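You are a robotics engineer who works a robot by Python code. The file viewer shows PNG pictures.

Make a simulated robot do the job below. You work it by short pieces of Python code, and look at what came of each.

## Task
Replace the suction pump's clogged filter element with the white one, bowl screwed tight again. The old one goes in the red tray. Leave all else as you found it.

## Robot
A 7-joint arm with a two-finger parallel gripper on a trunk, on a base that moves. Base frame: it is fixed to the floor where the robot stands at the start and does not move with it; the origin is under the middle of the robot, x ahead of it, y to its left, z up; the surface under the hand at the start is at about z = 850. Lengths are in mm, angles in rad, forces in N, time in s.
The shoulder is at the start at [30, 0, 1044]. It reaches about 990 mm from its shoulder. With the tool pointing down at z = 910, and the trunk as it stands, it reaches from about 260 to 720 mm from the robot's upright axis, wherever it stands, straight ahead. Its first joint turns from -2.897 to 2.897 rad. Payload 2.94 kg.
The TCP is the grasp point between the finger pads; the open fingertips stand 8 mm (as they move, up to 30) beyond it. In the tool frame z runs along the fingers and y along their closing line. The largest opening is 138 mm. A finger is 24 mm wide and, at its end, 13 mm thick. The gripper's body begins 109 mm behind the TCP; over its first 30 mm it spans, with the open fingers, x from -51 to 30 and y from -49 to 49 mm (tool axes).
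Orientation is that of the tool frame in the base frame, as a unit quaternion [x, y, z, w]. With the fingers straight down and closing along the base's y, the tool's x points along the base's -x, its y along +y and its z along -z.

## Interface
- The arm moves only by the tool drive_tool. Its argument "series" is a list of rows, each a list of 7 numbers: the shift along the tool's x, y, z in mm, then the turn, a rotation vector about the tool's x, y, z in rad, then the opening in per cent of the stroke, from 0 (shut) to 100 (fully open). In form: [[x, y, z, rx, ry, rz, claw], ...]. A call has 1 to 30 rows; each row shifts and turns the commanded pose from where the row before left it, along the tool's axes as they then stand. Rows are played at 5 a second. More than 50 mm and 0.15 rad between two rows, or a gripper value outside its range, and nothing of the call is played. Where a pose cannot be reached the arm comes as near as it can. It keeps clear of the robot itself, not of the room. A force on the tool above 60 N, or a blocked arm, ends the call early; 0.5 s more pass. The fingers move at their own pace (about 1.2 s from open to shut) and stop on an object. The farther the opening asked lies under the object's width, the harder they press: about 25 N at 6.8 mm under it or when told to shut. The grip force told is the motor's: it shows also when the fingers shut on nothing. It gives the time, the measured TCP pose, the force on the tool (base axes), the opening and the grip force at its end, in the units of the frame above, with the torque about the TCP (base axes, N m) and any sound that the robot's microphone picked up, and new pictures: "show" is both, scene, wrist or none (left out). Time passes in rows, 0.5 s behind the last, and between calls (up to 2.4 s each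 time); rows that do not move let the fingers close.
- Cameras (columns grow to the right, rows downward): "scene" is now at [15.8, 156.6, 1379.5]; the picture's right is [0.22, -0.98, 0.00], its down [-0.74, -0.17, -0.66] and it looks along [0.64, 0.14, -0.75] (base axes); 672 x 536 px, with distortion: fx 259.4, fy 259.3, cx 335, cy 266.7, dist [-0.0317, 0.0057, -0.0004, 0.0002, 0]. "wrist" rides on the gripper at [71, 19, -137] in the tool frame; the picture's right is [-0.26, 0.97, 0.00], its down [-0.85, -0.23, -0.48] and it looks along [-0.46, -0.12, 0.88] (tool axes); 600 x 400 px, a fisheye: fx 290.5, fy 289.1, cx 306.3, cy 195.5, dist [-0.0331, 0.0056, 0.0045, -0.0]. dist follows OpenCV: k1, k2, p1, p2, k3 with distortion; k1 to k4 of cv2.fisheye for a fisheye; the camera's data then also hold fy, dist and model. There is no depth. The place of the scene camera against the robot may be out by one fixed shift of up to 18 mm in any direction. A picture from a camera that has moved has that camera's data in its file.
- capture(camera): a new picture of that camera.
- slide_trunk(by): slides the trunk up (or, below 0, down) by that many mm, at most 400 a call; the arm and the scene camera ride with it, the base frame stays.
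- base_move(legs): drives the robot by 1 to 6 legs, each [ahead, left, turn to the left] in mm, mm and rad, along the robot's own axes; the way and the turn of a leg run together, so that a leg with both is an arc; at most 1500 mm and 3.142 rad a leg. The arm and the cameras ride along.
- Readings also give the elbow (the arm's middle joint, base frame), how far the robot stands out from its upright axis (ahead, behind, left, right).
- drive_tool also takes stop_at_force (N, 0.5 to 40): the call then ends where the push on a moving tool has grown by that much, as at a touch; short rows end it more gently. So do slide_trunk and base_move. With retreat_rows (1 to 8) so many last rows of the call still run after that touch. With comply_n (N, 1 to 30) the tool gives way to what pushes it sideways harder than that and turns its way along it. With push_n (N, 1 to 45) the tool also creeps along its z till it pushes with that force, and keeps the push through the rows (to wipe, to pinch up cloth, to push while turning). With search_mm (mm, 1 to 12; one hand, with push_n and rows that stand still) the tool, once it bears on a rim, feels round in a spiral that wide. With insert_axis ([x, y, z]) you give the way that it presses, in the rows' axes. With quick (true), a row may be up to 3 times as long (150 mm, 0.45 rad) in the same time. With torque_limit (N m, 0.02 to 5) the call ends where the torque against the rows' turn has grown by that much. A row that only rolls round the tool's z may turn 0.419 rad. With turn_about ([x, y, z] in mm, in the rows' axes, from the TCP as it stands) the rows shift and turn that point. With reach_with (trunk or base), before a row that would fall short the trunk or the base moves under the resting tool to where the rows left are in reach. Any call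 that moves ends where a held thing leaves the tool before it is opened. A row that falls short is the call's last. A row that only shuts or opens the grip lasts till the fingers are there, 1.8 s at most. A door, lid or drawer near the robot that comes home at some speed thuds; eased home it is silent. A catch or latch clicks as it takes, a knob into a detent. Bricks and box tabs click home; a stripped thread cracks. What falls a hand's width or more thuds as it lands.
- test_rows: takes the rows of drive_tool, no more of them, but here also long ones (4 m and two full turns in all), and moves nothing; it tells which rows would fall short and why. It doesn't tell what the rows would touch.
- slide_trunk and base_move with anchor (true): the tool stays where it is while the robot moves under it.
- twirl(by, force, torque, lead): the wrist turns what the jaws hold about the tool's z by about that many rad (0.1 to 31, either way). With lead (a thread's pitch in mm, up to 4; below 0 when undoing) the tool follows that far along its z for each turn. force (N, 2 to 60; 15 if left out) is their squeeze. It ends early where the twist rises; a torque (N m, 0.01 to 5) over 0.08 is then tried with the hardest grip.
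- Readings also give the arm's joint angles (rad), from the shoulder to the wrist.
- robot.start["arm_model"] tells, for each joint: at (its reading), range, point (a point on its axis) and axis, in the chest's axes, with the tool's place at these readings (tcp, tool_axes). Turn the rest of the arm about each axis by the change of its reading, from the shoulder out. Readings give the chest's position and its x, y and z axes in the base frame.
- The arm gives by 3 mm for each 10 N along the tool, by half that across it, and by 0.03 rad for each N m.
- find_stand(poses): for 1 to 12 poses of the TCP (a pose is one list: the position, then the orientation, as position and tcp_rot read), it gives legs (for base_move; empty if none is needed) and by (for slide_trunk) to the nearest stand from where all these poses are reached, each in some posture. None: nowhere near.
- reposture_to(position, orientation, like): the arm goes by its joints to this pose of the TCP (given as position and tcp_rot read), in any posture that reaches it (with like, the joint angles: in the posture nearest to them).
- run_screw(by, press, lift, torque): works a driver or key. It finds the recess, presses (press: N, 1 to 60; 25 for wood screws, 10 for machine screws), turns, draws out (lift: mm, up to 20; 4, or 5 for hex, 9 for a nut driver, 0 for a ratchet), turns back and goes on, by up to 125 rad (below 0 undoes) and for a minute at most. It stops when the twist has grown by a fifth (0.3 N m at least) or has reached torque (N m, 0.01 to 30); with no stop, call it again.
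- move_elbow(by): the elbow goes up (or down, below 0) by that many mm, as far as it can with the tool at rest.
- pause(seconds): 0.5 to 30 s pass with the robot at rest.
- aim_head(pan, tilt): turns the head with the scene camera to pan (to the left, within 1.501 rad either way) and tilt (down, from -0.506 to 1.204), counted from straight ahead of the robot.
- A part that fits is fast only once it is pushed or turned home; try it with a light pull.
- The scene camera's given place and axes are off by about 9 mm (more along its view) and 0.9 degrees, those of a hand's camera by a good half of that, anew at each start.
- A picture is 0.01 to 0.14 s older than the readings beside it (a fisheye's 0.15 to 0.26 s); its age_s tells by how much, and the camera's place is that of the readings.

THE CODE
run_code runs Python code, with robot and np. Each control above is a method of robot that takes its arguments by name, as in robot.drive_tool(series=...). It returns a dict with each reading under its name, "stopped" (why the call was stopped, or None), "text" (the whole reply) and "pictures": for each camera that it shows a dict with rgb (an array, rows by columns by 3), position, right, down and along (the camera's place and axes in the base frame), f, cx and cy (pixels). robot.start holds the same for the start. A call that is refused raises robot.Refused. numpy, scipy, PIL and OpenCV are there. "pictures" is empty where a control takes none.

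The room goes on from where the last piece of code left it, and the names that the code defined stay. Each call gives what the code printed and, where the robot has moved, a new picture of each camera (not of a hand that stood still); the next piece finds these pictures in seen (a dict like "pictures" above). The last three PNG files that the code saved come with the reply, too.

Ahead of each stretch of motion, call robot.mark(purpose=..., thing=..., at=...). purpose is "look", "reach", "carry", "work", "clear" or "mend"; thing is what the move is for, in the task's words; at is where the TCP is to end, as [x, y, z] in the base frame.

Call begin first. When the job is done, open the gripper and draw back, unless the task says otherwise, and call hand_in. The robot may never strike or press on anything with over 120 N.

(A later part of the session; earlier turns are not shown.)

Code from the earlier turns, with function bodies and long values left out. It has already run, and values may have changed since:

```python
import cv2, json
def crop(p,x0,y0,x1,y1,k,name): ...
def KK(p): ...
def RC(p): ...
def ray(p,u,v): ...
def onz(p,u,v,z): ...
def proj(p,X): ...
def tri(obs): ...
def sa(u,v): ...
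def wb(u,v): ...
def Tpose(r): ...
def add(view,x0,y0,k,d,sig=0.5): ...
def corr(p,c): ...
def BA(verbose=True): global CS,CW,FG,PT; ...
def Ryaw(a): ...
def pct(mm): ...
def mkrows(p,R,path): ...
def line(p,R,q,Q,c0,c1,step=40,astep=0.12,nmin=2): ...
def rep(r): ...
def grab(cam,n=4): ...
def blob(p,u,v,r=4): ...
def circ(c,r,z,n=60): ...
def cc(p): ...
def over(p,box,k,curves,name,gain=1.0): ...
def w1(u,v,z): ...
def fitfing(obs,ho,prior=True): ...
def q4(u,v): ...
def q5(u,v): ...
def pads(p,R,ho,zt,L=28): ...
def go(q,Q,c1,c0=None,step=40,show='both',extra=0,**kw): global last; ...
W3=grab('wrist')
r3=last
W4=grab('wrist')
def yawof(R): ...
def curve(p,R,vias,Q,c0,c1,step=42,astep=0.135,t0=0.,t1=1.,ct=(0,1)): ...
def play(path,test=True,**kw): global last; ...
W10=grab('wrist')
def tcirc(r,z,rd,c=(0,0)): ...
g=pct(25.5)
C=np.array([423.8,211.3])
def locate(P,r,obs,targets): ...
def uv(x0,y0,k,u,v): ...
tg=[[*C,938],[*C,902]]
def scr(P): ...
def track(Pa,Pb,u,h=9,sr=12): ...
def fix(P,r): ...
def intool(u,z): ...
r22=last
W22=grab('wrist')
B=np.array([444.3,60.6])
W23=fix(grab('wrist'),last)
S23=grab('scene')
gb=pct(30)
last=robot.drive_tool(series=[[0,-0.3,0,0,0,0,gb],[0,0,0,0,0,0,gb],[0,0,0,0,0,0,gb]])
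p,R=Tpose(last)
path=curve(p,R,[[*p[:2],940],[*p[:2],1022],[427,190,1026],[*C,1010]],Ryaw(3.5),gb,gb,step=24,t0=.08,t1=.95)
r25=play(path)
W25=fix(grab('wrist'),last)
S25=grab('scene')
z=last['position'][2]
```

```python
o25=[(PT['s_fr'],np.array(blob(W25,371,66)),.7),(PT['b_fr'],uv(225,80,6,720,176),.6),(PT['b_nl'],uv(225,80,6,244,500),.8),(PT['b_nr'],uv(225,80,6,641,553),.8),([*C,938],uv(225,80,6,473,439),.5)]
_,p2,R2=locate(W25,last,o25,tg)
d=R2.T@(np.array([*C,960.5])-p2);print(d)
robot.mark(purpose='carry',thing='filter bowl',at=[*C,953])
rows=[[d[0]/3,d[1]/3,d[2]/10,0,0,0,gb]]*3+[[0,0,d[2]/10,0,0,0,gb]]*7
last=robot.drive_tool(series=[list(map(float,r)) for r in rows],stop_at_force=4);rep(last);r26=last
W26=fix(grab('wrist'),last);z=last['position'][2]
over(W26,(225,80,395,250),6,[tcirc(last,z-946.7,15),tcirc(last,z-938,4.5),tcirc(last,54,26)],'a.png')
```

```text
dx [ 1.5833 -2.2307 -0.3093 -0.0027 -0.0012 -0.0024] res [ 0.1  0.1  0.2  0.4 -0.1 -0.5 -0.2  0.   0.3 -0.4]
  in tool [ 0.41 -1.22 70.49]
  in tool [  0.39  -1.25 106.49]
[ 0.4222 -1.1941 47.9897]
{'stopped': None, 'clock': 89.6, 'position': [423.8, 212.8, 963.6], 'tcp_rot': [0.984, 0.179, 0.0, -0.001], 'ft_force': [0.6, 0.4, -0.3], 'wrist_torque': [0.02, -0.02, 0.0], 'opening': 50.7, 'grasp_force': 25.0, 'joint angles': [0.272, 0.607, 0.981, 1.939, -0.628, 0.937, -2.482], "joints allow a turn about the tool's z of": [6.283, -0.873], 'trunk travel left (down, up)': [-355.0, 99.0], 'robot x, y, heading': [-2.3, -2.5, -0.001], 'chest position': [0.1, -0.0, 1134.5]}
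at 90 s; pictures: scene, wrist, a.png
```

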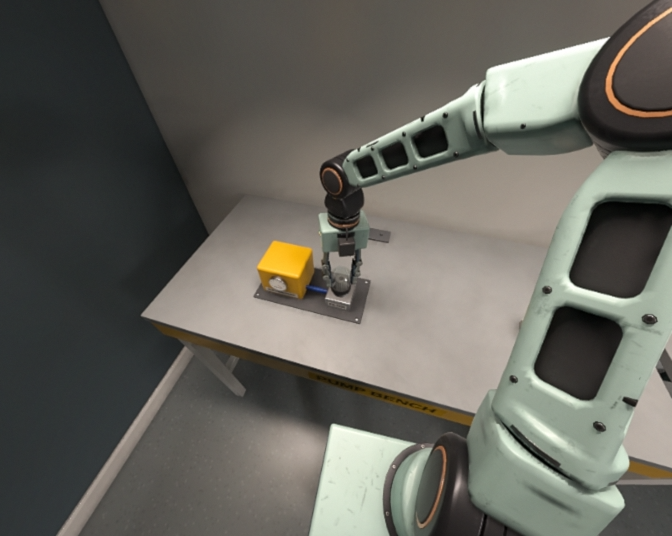

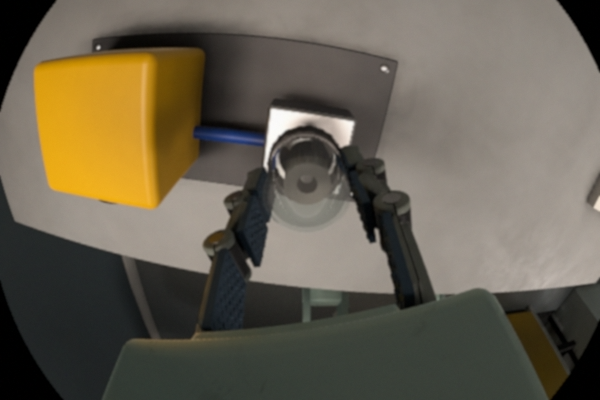

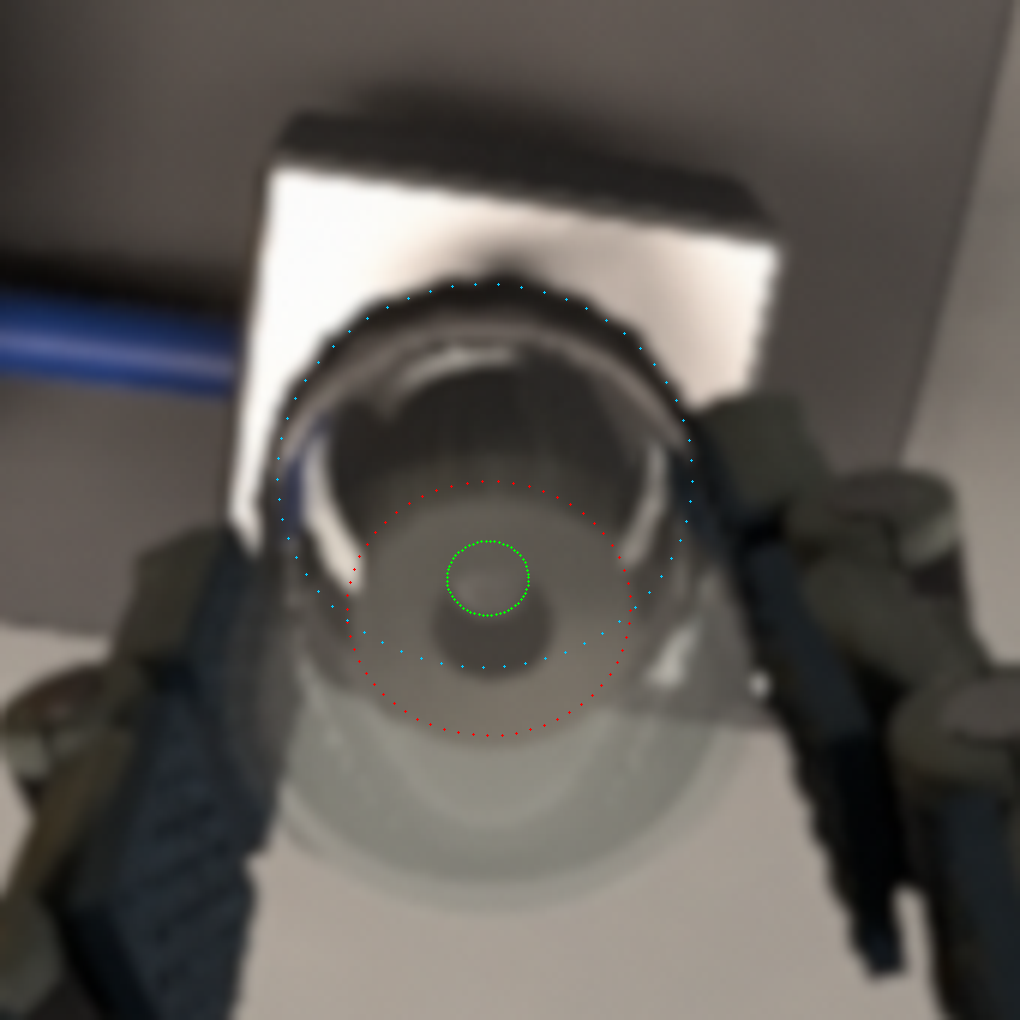

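```python
_,p2,R2=locate(W25,r25,o25,[]);PT['b_fl']=onz(_,*uv(225,80,6,293,104),892.1);print(PT['b_fl'])
o26=[(PT['s_fr'],np.array(blob(W26,384,69)),.7),(PT['b_fr'],uv(225,80,6,781,248),.6),(PT['b_fl'],uv(225,80,6,271,165),.6),(PT['s_nr'],uv(225,80,6,760,686),.8)]
_,p2,R2=locate(W26,last,o26,tg)
d=R2.T@(np.array([*C,902])-p2)
robot.mark(purpose='carry',thing='filter bowl',at=[*C,952])
rows=[[d[0]*.4,d[1]*.4,1.5,0,0,0,gb]]*2+[[0,0,1.5,0,0,0,gb]]*8
last=robot.drive_tool(series=[list(map(float,r)) for r in rows],stop_at_force=4);print(last['text']);r27=last
W27=fix(grab('wrist'),last);z=last['position'][2];S27=grab('scene')
locate(W27,last,[(X,track(W26,W27,u,h=6),sg) for X,u,sg in o26[:3]],tg)
over(W27,(225,80,395,250),6,[tcirc(last,z-946.7,15),tcirc(last,z-938,4.5),tcirc(last,54,26)],'a.png');crop(S27,310,250,372,315,14,'b.png')
```

```text
dx [ 1.5833 -2.2307 -0.3093 -0.0027 -0.0012 -0.0024] res [ 0.1  0.1  0.2  0.4 -0.1 -0.5 -0.2  0.   0.3 -0.4]
[459.515  242.2539 892.1   ]
dx [ 0.4525 -1.3935 -0.2984 -0.0034  0.0002  0.0017] res [-0.5  0.8 -0.6  0.8 -0.1 -1.1  2.2 -0.7]
  in tool [-0.43 -0.09 25.3 ]
  in tool [-0.4  -0.13 61.3 ]
clock: 91.8
position: [424.0, 212.5, 953.0]
tcp_rot: [0.984, 0.179, 0.001, 0.0]
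ft_force: [-0.5, 0.8, -0.2]
wrist_torque: [-0.08, -0.01, -0.04]
opening: 50.7
grasp_force: 24.9
joint angles: [0.26, 0.621, 0.963, 1.948, -0.646, 0.916, -2.466]
elbow: [251.5, -28.7, 1414.2]
joints allow a turn about the tool's z of: [6.283, -0.873]
trunk travel left (down, up): [-355.0, 99.0]
robot x, y, heading: [-2.3, -2.5, -0.001]
stands out: [520.0, 283.0, 283.0, 283.0]
chest position: [0.1, -0.0, 1134.5]
chest axes: [[1.0, 0.0, 0.0], [0.0, 1.0, 0.0], [0.0, 0.0, 1.0]]
head pan, tilt: [0.222, 0.853]
stopped in row 8: the force on the tool changed by as much as was asked; the commanded pose now lies on the row's line, as far along as the tool got
dx [-0.3178 -1.3411 -0.2808 -0.0011  0.0016 -0.0044] res [-0.4  0.6  0.   0.6  0.4 -0.9]
  in tool [ 0.16 -0.1  14.72]
  in tool [ 0.15 -0.13 50.72]
at 92 s; pictures: scene, wrist, a.png, b.png
```

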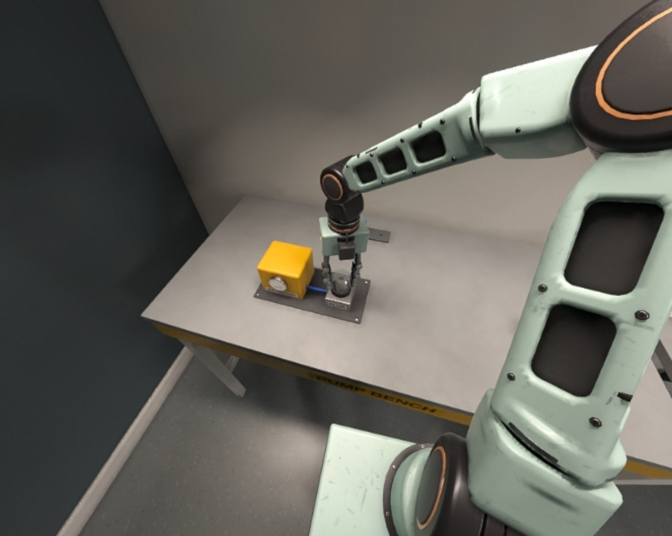

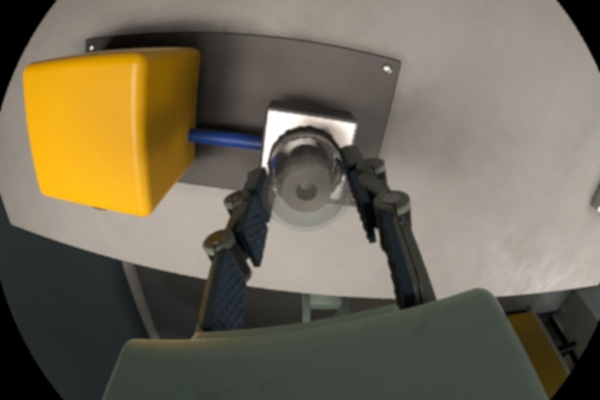

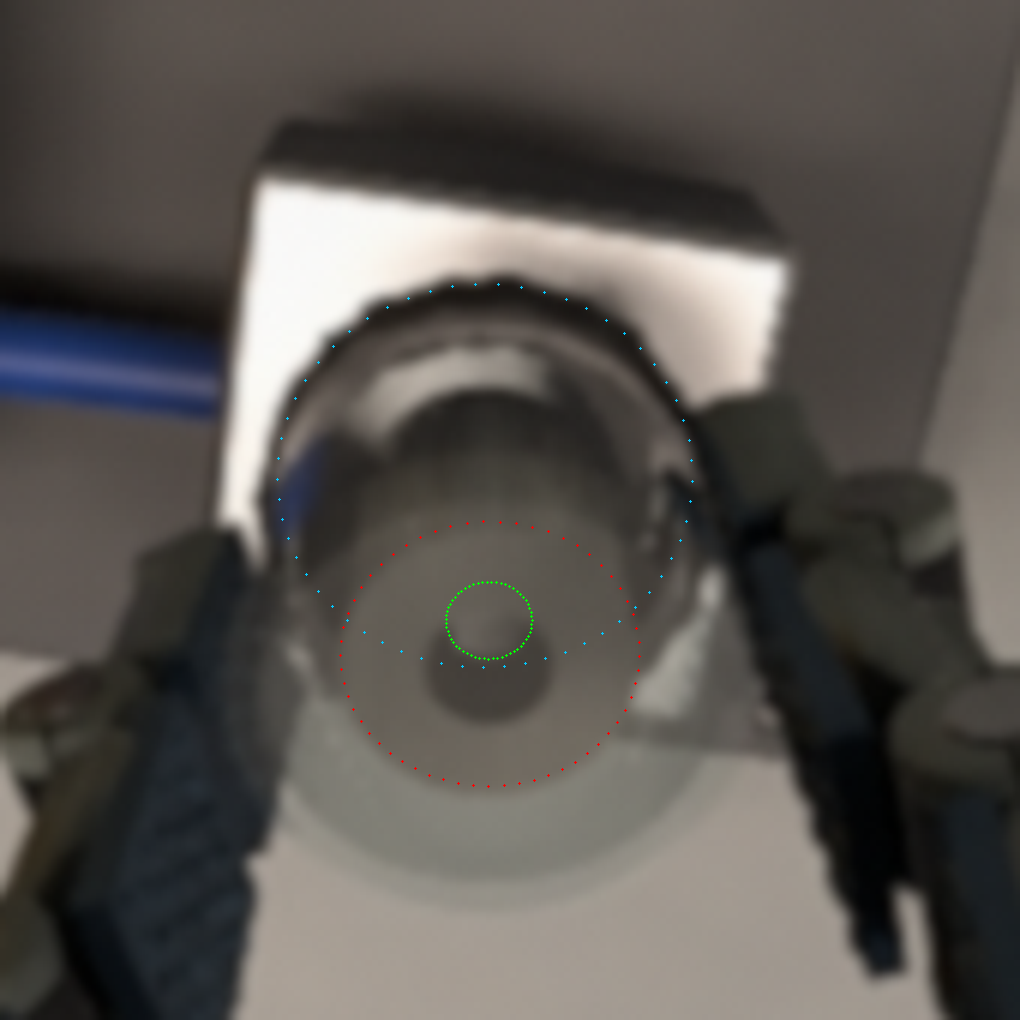

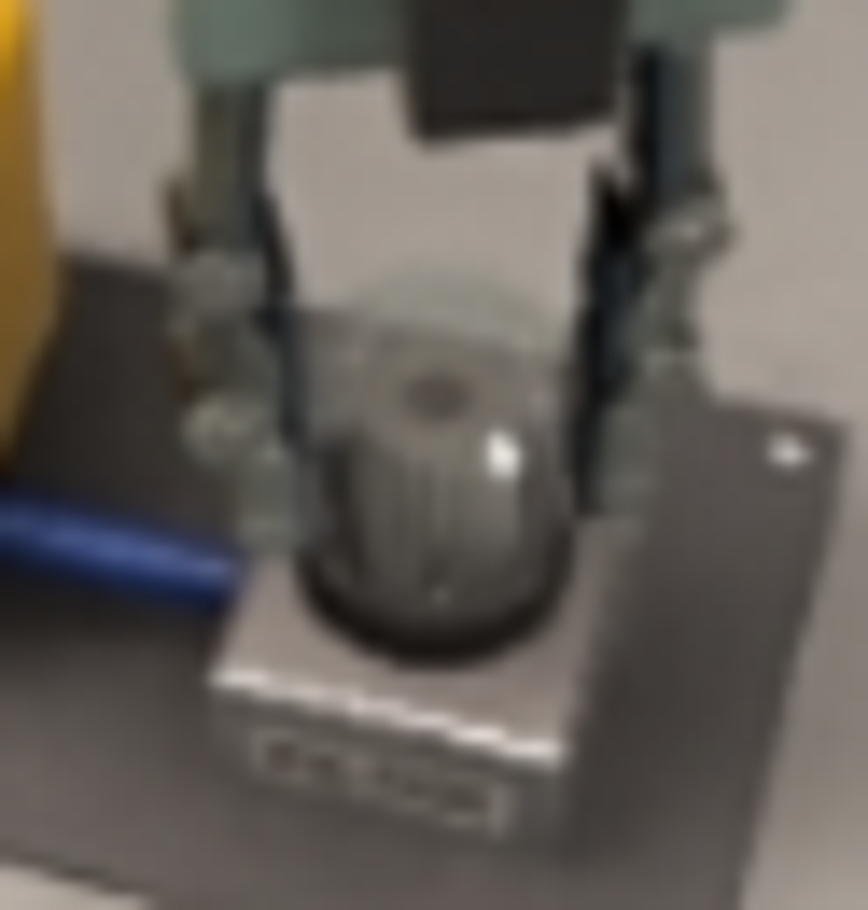

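```python
robot.mark(purpose='work',thing='filter bowl',at=[*C,950])
rows=[[0,0,0,0,0,a,gb] for a in [0,0.15]+[0.3]*17+[0.15]]
print(robot.test_rows(series=rows)['text'])
last=robot.drive_tool(series=rows,push_n=5,torque_limit=0.3);print(last['text']);r28=last
W28=fix(grab('wrist'),last);z=last['position'][2];S28=grab('scene')
over(W28,(225,80,395,250),6,[tcirc(last,z-946.7,15),tcirc(last,z-938,4.5),tcirc(last,54,26)],'a.png');crop(S28,310,250,372,315,14,'b.png')
```

```text
every row is in reach
clock: 96.2
position: [423.6, 211.4, 949.2]
tcp_rot: [0.815, 0.579, -0.001, 0.001]
ft_force: [-0.3, -2.4, 2.9]
wrist_torque: [0.0, 0.04, 0.06]
opening: 50.7
grasp_force: 25.1
joint angles: [-0.726, 0.436, -0.281, 1.948, 0.164, 0.78, 2.26]
elbow: [171.5, 114.8, 1447.5]
joints allow a turn about the tool's z of: [1.571, -6.283]
trunk travel left (down, up): [-355.0, 99.0]
robot x, y, heading: [-2.3, -2.5, -0.001]
stands out: [488.0, 283.0, 298.0, 283.0]
chest position: [-0.1, -0.3, 1134.4]
chest axes: [[1.0, 0.0, 0.0002], [0.0, 1.0, 0.0004], [-0.0002, -0.0004, 1.0]]
head pan, tilt: [0.222, 0.853]
at 96 s; pictures: scene, wrist, a.png, b.png
```

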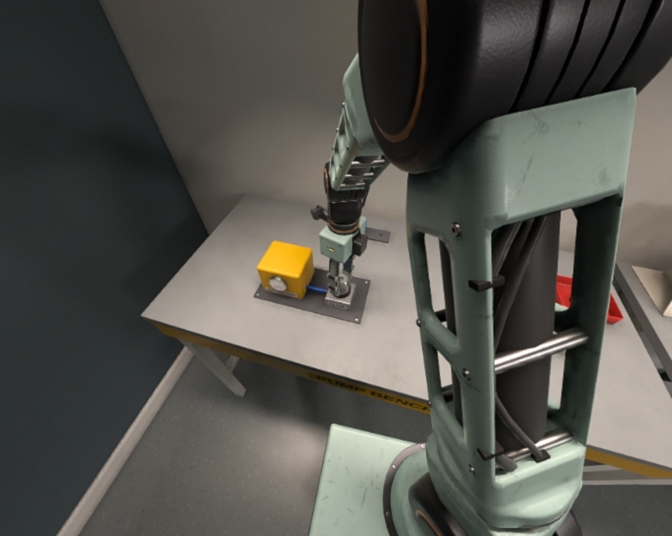

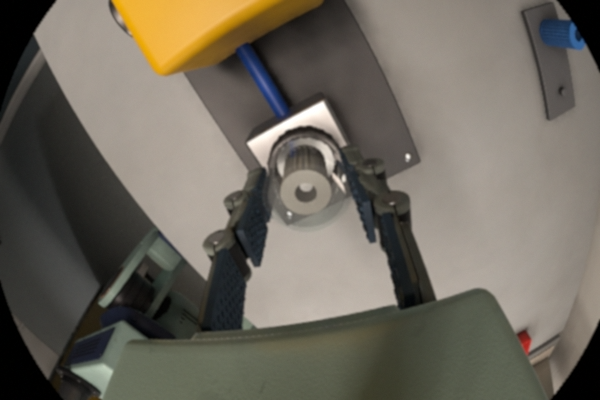

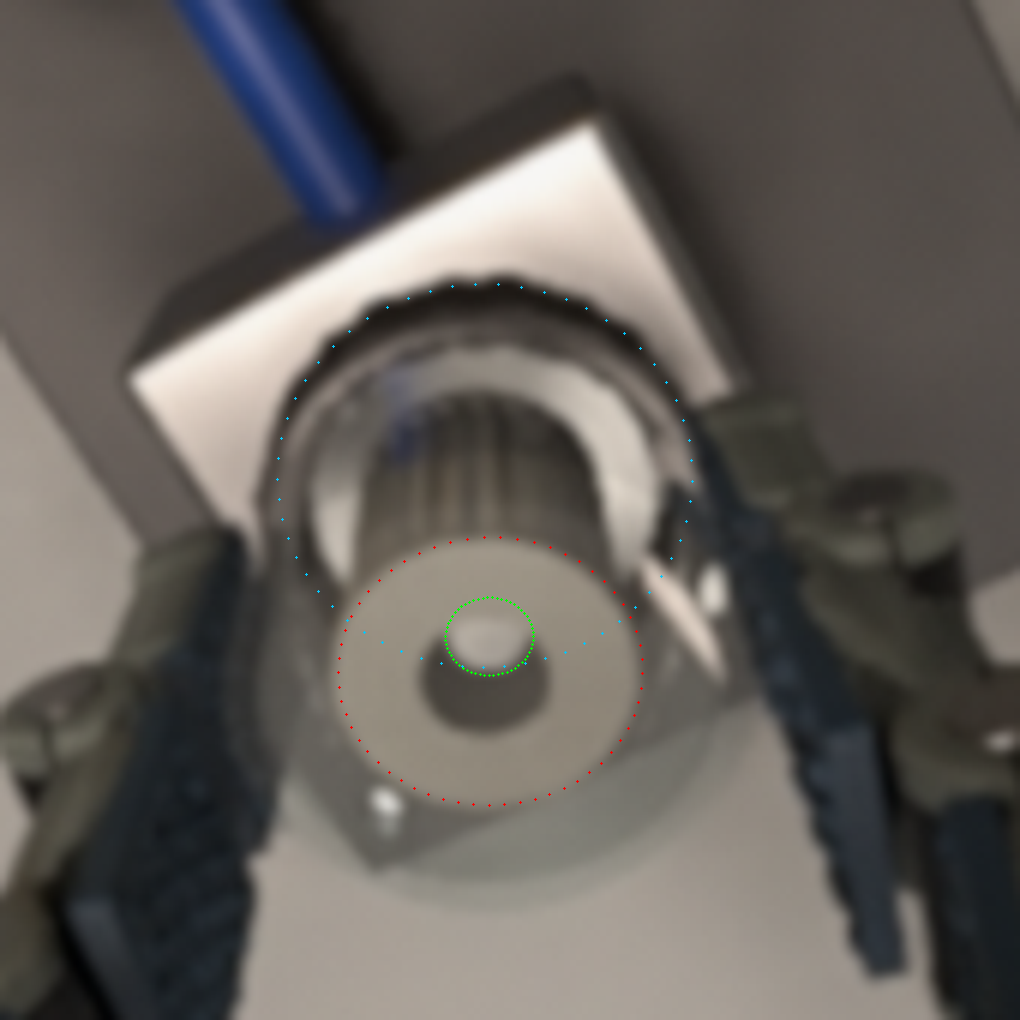

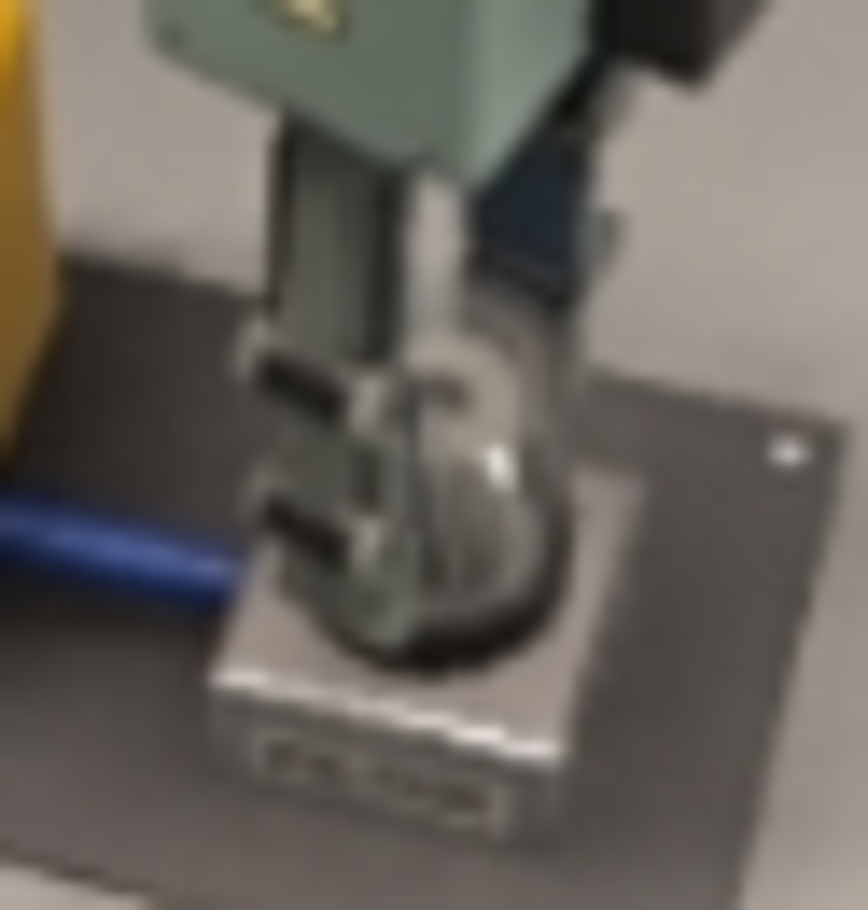

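```python
robot.mark(purpose='work',thing='filter bowl',at=[*C,949])
go_=pct(62)
rows=[[0,0,0,0,0,a,gb] for a in [0.2,0.3,0.3,0.1]]+[[0,0,-0.4,0,0,0,gb],[0,0,0,0,0,0,go_]]+[[0,0,0,0,0,-a,go_] for a in [0.2]+[0.41]*15+[0.15]]
print(len(rows),robot.test_rows(series=rows)['text'])
last=robot.drive_tool(series=rows);rep(last);r29=last
W29=fix(grab('wrist'),last);z=last['position'][2];S29=grab('scene')
over(W29,(225,80,395,250),6,[tcirc(last,z-946.7,15),tcirc(last,z-938,4.5),tcirc(last,54,26)],'a.png');crop(S29,310,250,372,315,14,'b.png')
```

```text
23 every row is in reach
{'stopped': None, 'clock': 101.4, 'position': [422.5, 212.8, 949.1], 'tcp_rot': [0.961, 0.278, 0.0, 0.0], 'ft_force': [0.7, 0.3, 0.6], 'wrist_torque': [-0.03, -0.01, -0.03], 'opening': 61.6, 'grasp_force': 0.1, 'joint angles': [0.157, 0.564, 0.82, 1.95, -0.545, 0.862, -2.752], "joints allow a turn about the tool's z of": [6.283, -0.698], 'trunk travel left (down, up)': [-355.0, 99.0], 'robot x, y, heading': [-2.3, -2.5, -0.001], 'chest position': [-1.0, -1.0, 1134.7]}
at 101 s; pictures: scene, wrist, a.png, b.png
```

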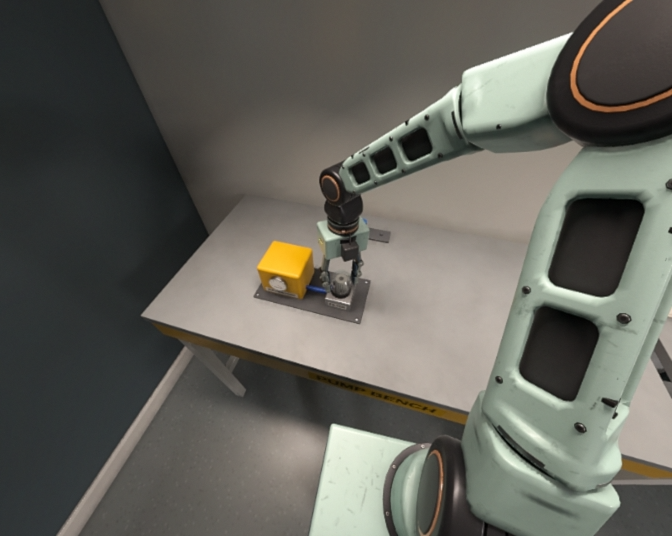

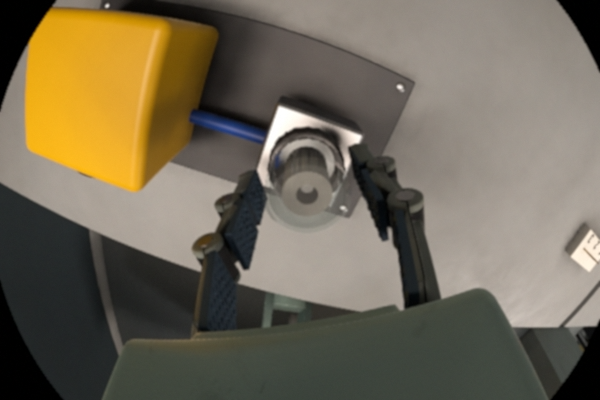

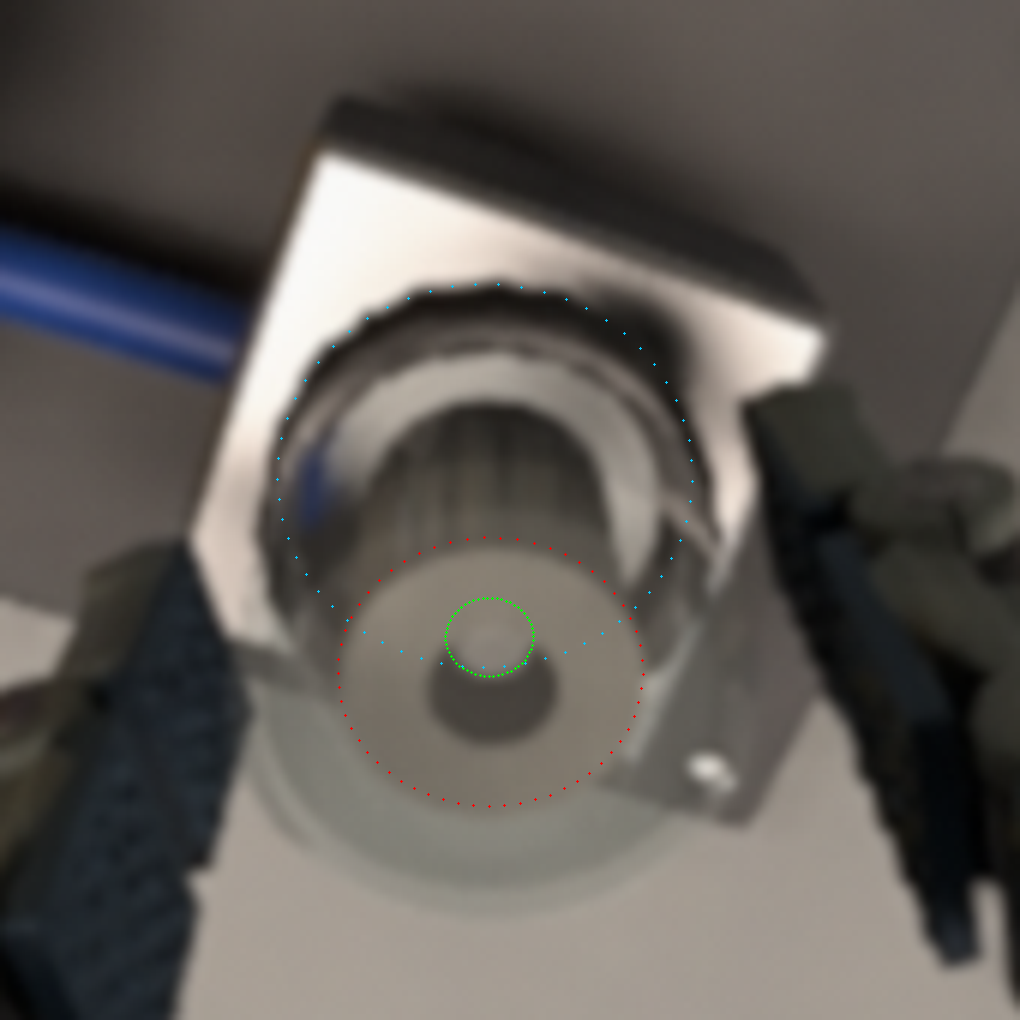

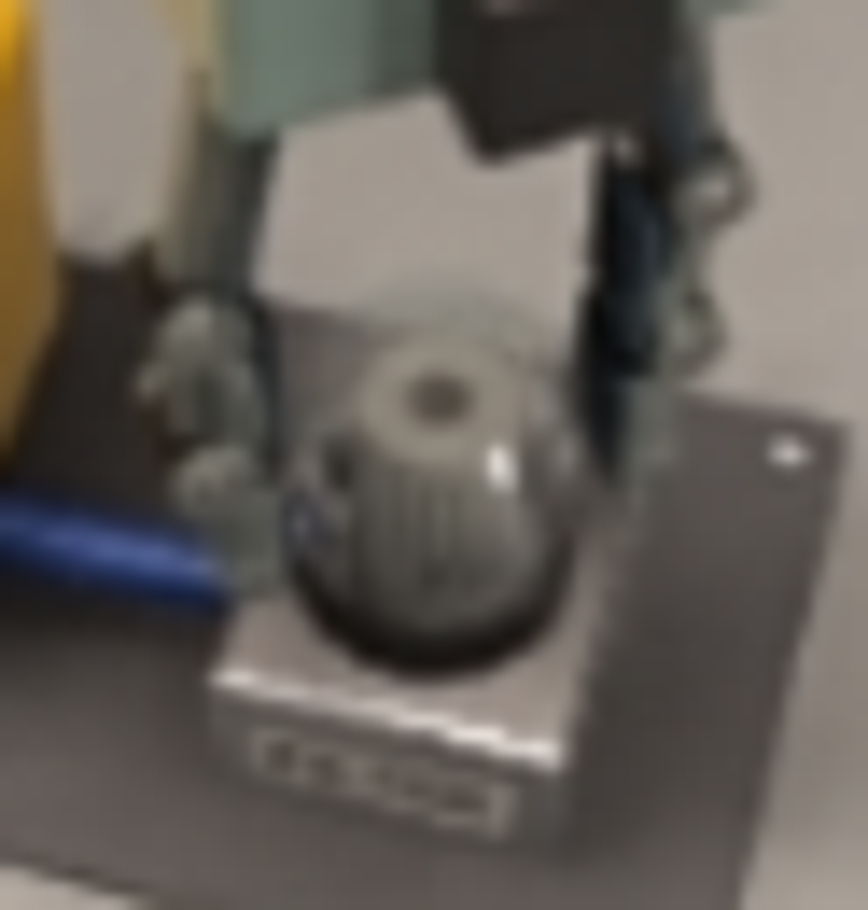

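```python
robot.mark(purpose='work',thing='filter bowl',at=[*C,946])
rows=[[-0.4,0,0,0,0,0,pct(56)],[0,0,0,0,0,0,gb],[0,0,0,0,0,0,gb]]+[[0,0,a*3/(2*np.pi),0,0,a,gb] for a in [0.15]+[0.3]*13+[0.2]*13]
print(len(rows),robot.test_rows(series=rows)['text'])
last=robot.drive_tool(series=rows,torque_limit=0.25);print(last['text']);r30=last
print('yaw',yawof(Tpose(last)[1]))
W30=fix(grab('wrist'),last);z=last['position'][2];S30=grab('scene')
crop(W30,225,100,395,270,5,'a.png');crop(S30,310,250,372,315,14,'b.png')
```

```text
30 every row is in reach
clock: 108.2
position: [424.3, 211.2, 946.4]
tcp_rot: [0.951, 0.309, 0.002, 0.0]
ft_force: [0.3, -1.1, 0.2]
wrist_torque: [0.01, 0.01, -0.3]
opening: 51.3
grasp_force: 24.6
joint angles: [-0.96, 0.487, -0.567, 1.957, 0.358, 0.796, 2.705]
elbow: [156.2, 146.2, 1442.3]
joints allow a turn about the tool's z of: [0.873, -6.283]
trunk travel left (down, up): [-355.0, 98.0]
robot x, y, heading: [-2.3, -2.5, -0.001]
stands out: [514.0, 283.0, 283.0, 283.0]
chest position: [-1.0, -1.0, 1134.8]
chest axes: [[1.0, 0.0, -0.0001], [0.0, 1.0, 0.0001], [0.0001, -0.0001, 1.0]]
head pan, tilt: [0.222, 0.853]
stopped in row 29: the torque grew by the amount asked; the commanded pose is now the measured one
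yaw -2.513269167514429
at 108 s; pictures: scene, wrist, a.png, b.png
```

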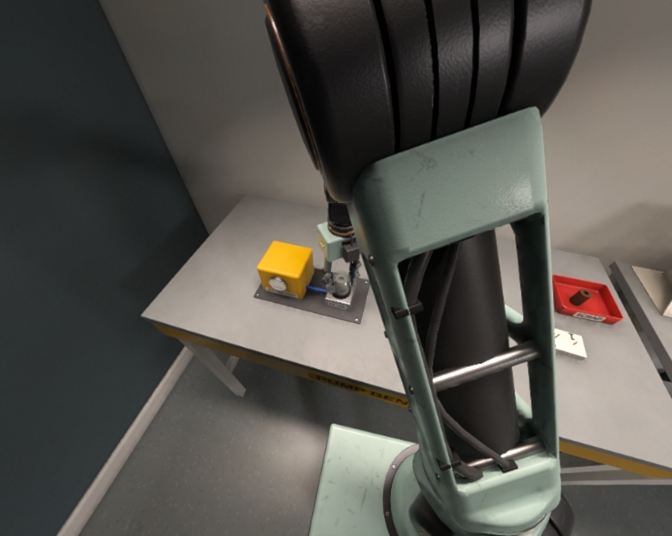

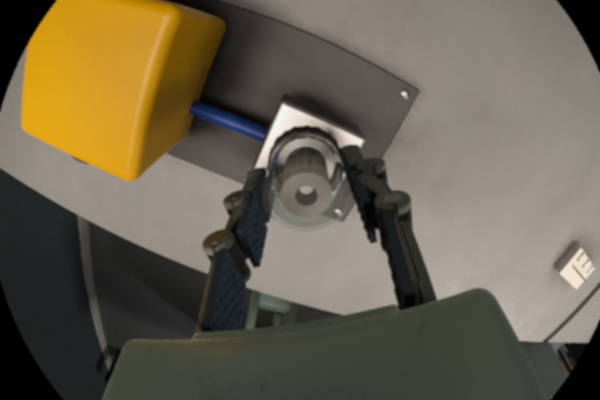

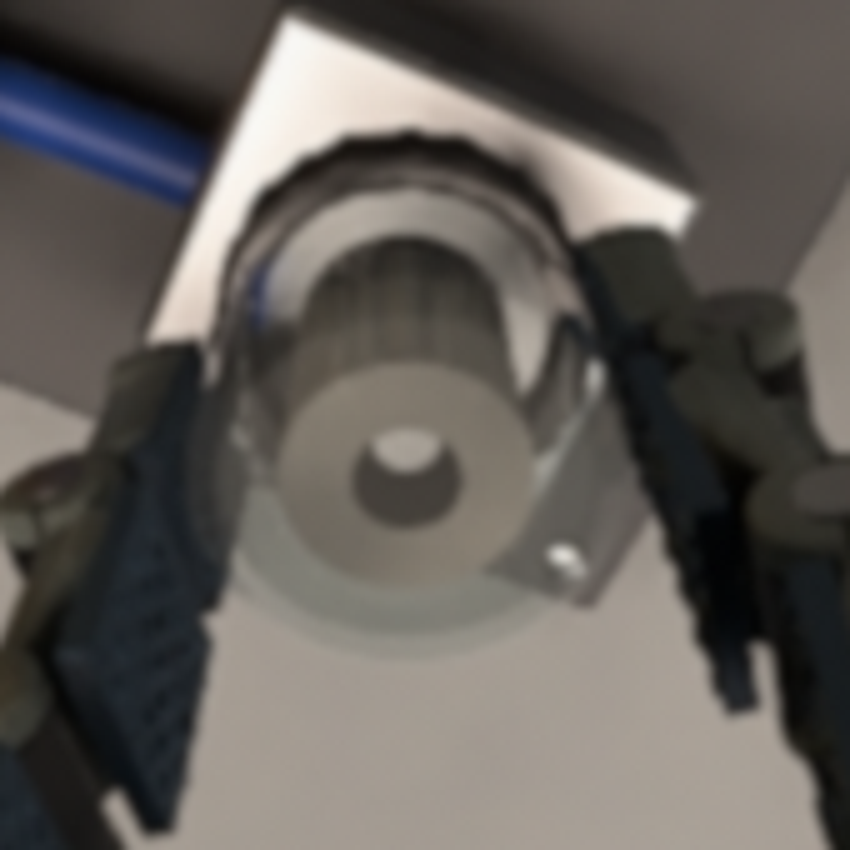

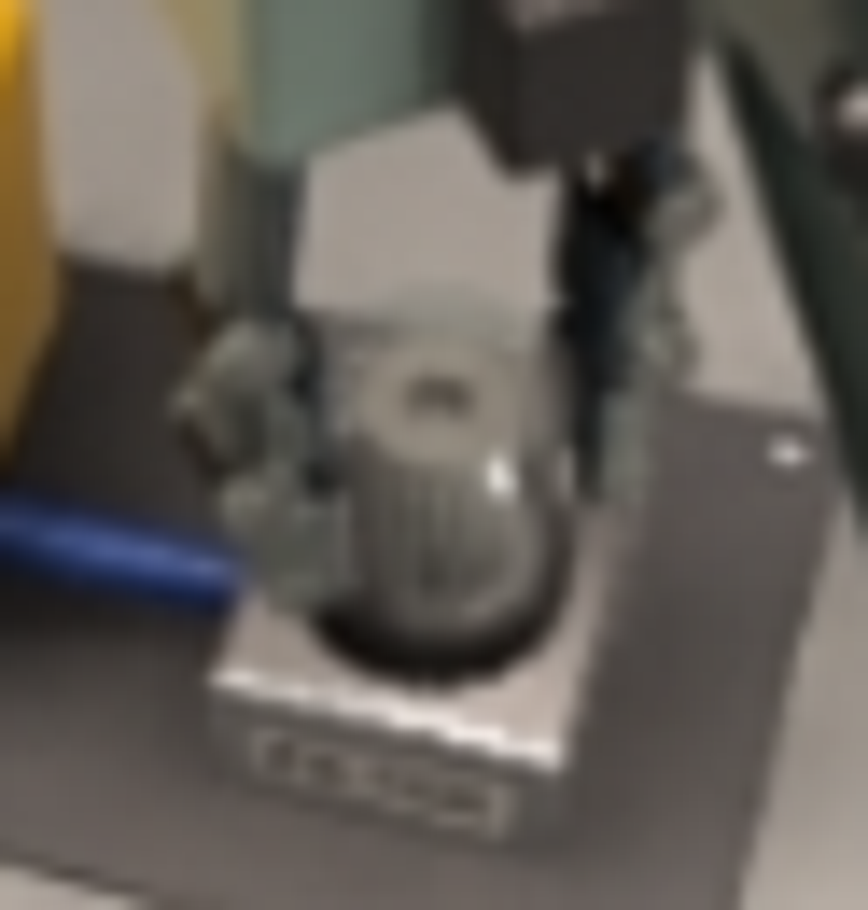

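```python
robot.mark(purpose='work',thing='filter bowl',at=[*C,946])
last=robot.drive_tool(series=[[0,0,0,0,0,0.012,gb]]*25,torque_limit=0.9);print(last['text']);r31=last
print('yaw',yawof(Tpose(last)[1]))
W31=fix(grab('wrist'),last)
def ribs(P,r):
    # rib phase of the collar, in the tool's and the base's frame
    p,R=Tpose(r);a=np.linspace(-0.75,1.25,200);gimg=P['rgb'].mean(2).astype(np.float32);prof=0
    for rd in np.linspace(25,28.5,8):
        u=proj(cc(P),p+np.c_[rd*np.cos(a),rd*np.sin(a),np.full(200,54)]@R.T).astype(np.float32)
        prof=prof+cv2.remap(gimg,u[None,:,0].copy(),u[None,:,1].copy(),cv2.INTER_CUBIC)[0]
    prof=(prof-np.polyval(np.polyfit(a,prof,6),a))*np.hanning(200)
    N=np.arange(14,30);F=np.array([(prof*np.exp(1j*n*a)).sum() for n in N]);i=np.abs(F).argmax()
    ph=np.angle(F[N==20][0])/20
    return int(N[i]),round(float(ph),3),round(float((yawof(R)-ph)%(2*np.pi/20)),3)
for n,P,r in[('start',fix(W3,r3),r3),('loosened',fix(W4,r3),r3),('30',W30,r30),('31',W31,r31)]: print(n,ribs(P,r))
crop(W31,225,100,395,270,5,'a.png')
```

```text
clock: 114.9
position: [424.6, 211.5, 946.3]
tcp_rot: [0.984, 0.179, 0.003, 0.001]
ft_force: [2.9, -0.5, -0.2]
wrist_torque: [0.02, -0.02, 0.71]
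opening: 50.5
grasp_force: 24.5
joint angles: [-1.101, 0.539, -0.752, 1.96, 0.494, 0.826, 2.859]
elbow: [144.0, 172.5, 1432.8]
joints allow a turn about the tool's z of: [0.524, -6.283]
trunk travel left (down, up): [-355.0, 98.0]
robot x, y, heading: [-2.3, -2.5, -0.001]
stands out: [519.0, 283.0, 283.0, 283.0]
chest position: [-0.7, -1.0, 1134.8]
chest axes: [[1.0, 0.0, -0.0003], [0.0, 1.0, 0.0], [0.0003, 0.0, 1.0]]
head pan, tilt: [0.222, 0.853]
yaw -2.7816983646221094
start (20, 0.11, 0.207)
loosened (20, 0.113, 0.203)
30 (20, 0.122, 0.193)
31 (19, -0.043, 0.089)
at 115 s; pictures: scene, wrist, a.png
```

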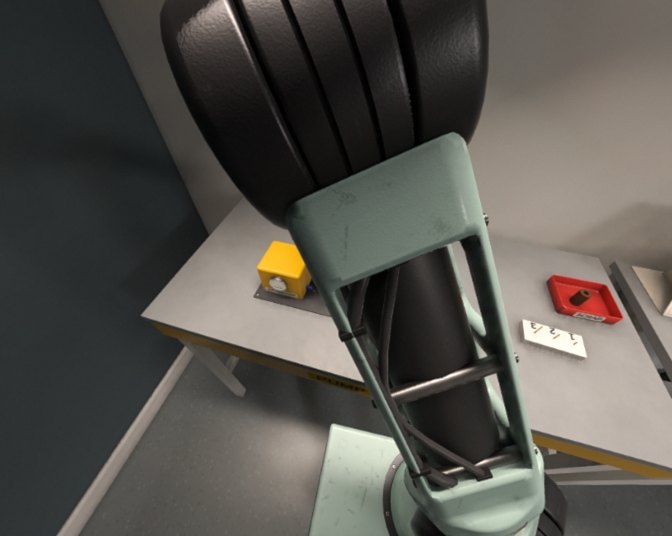

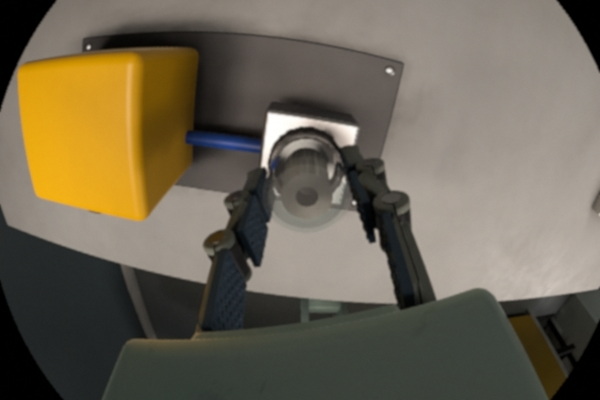

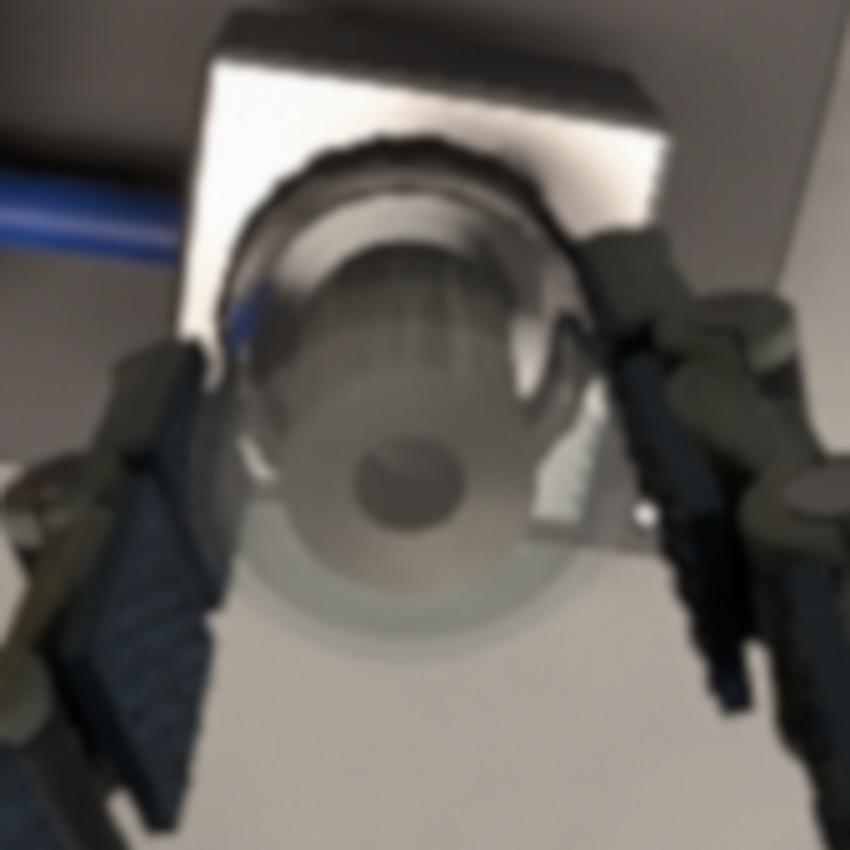

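```python
robot.mark(purpose='work',thing='filter bowl',at=[*C,946])
last=robot.drive_tool(series=[[0,0,0,0,0,0.015,gb]]*6,torque_limit=0.6);print(last['text']);r32=last
print('yaw',yawof(Tpose(last)[1]))
W32=fix(grab('wrist'),last);print(ribs(W31,r31),ribs(W32,r32))
crop(W32,225,100,395,270,5,'a.png')
```

```text
clock: 116.5
position: [424.1, 211.3, 946.2]
tcp_rot: [0.991, 0.133, 0.003, -0.001]
ft_force: [-0.2, -0.2, 0.1]
wrist_torque: [-0.02, 0.02, 0.63]
opening: 51.3
grasp_force: 24.9
joint angles: [-1.201, 0.599, -0.892, 1.96, 0.611, 0.871, 2.855]
elbow: [137.1, 196.1, 1418.3]
joints allow a turn about the tool's z of: [0.524, -6.283]
trunk travel left (down, up): [-355.0, 98.0]
robot x, y, heading: [-2.3, -2.5, -0.001]
stands out: [520.0, 283.0, 283.0, 283.0]
chest position: [-0.9, -1.0, 1134.9]
chest axes: [[1.0, 0.0, -0.0001], [0.0, 1.0, 0.0], [0.0001, 0.0, 1.0]]
head pan, tilt: [0.222, 0.853]
yaw -2.8747749420354665
(19, -0.043, 0.089) (20, 0.157, 0.11)
at 117 s; pictures: scene, wrist, a.png
```

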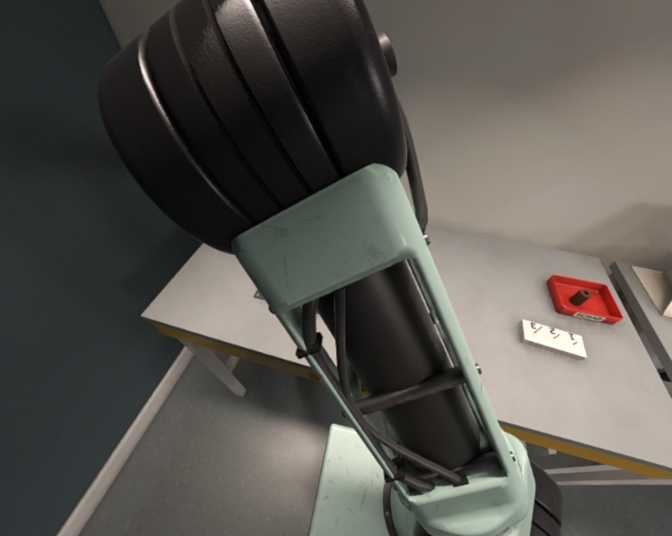

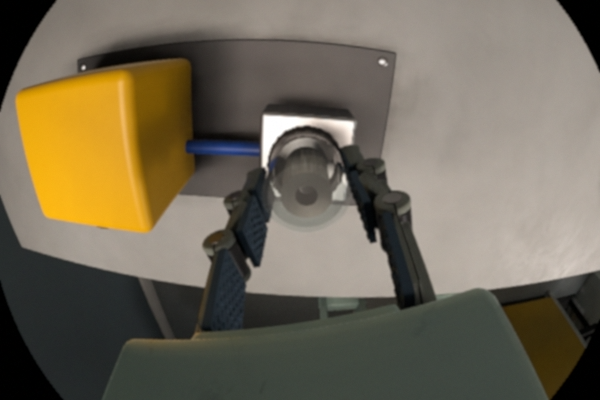

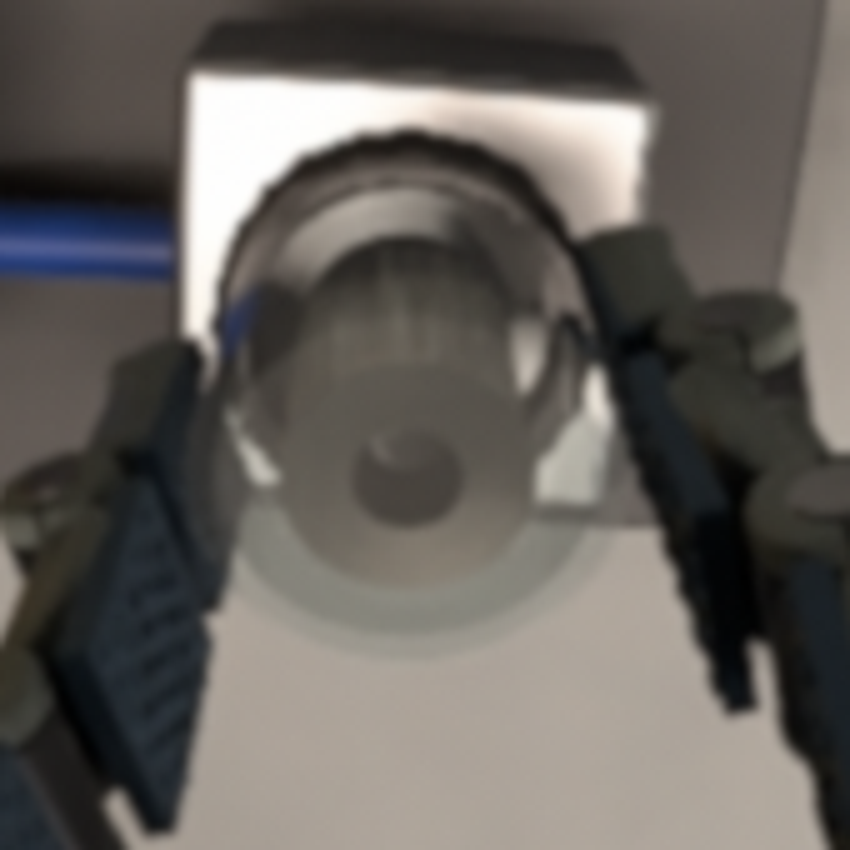

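```python
robot.mark(purpose='clear',thing='filter bowl',at=[430,90,1070])
last=robot.drive_tool(series=[[0,0,0,0,0,0,pct(78)]]);rep(last)
p,R=Tpose(last)
r33=play(curve(p,R,[[*p[:2],990],[*p[:2],1055],[430,90,1070]],Ryaw(-2.1),pct(78),pct(90),step=30,t0=.1))
W33=fix(grab('wrist'),last);S33=grab('scene')
cv=[circ(C,26.5,891.5),circ(C,26.5,904),circ(C,15,946.8)]
u=proj(cc(W33),[*C,920])[0].astype(int)
over(W33,(u[0]-55,max(u[1]-50,0),u[0]+55,u[1]+50),8,cv,'a.png');crop(S33,240,200,420,335,6,'b.png');over(S33,(315,262,370,315),16,cv,'c.png')
```

```text
{'stopped': None, 'clock': 117.3, 'position': [424.1, 211.3, 946.2], 'tcp_rot': [0.992, 0.124, 0.003, 0.0], 'ft_force': [0.5, 0.1, -0.2], 'mean force': [0.2, -0.71, 0.08], 'wrist_torque': [0.02, 0.02, 0.0], 'opening': 77.9, 'grasp_force': 0.0, 'joint angles': [-1.204, 0.6, -0.895, 1.96, 0.614, 0.873, 2.873], "joints allow a turn about the tool's z of": [0.524, -6.283], 'trunk travel left (down, up)': [-355.0, 98.0], 'robot x, y, heading': [-2.3, -2.5, -0.001], 'chest position': [-1.0, -1.0, 1134.9]}
{'stopped': None, 'clock': 119.7, 'position': [428.1, 90.5, 1068.8], 'tcp_rot': [0.867, 0.498, -0.003, -0.003], 'ft_force': [0.2, 0.2, 0.7], 'wrist_torque': [0.01, -0.02, -0.02], 'opening': 89.1, 'grasp_force': 0.0, 'joint angles': [-1.1, 0.265, -1.009, 1.932, 0.257, 1.086, 2.084], "joints allow a turn about the tool's z of": [1.745, -5.236], 'trunk travel left (down, up)': [-355.0, 98.0], 'robot x, y, heading': [-2.3, -2.5, -0.001], 'chest position': [-0.9, -1.0, 1134.6]}
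at 120 s; pictures: scene, wrist, a.png, b.png, c.png
```

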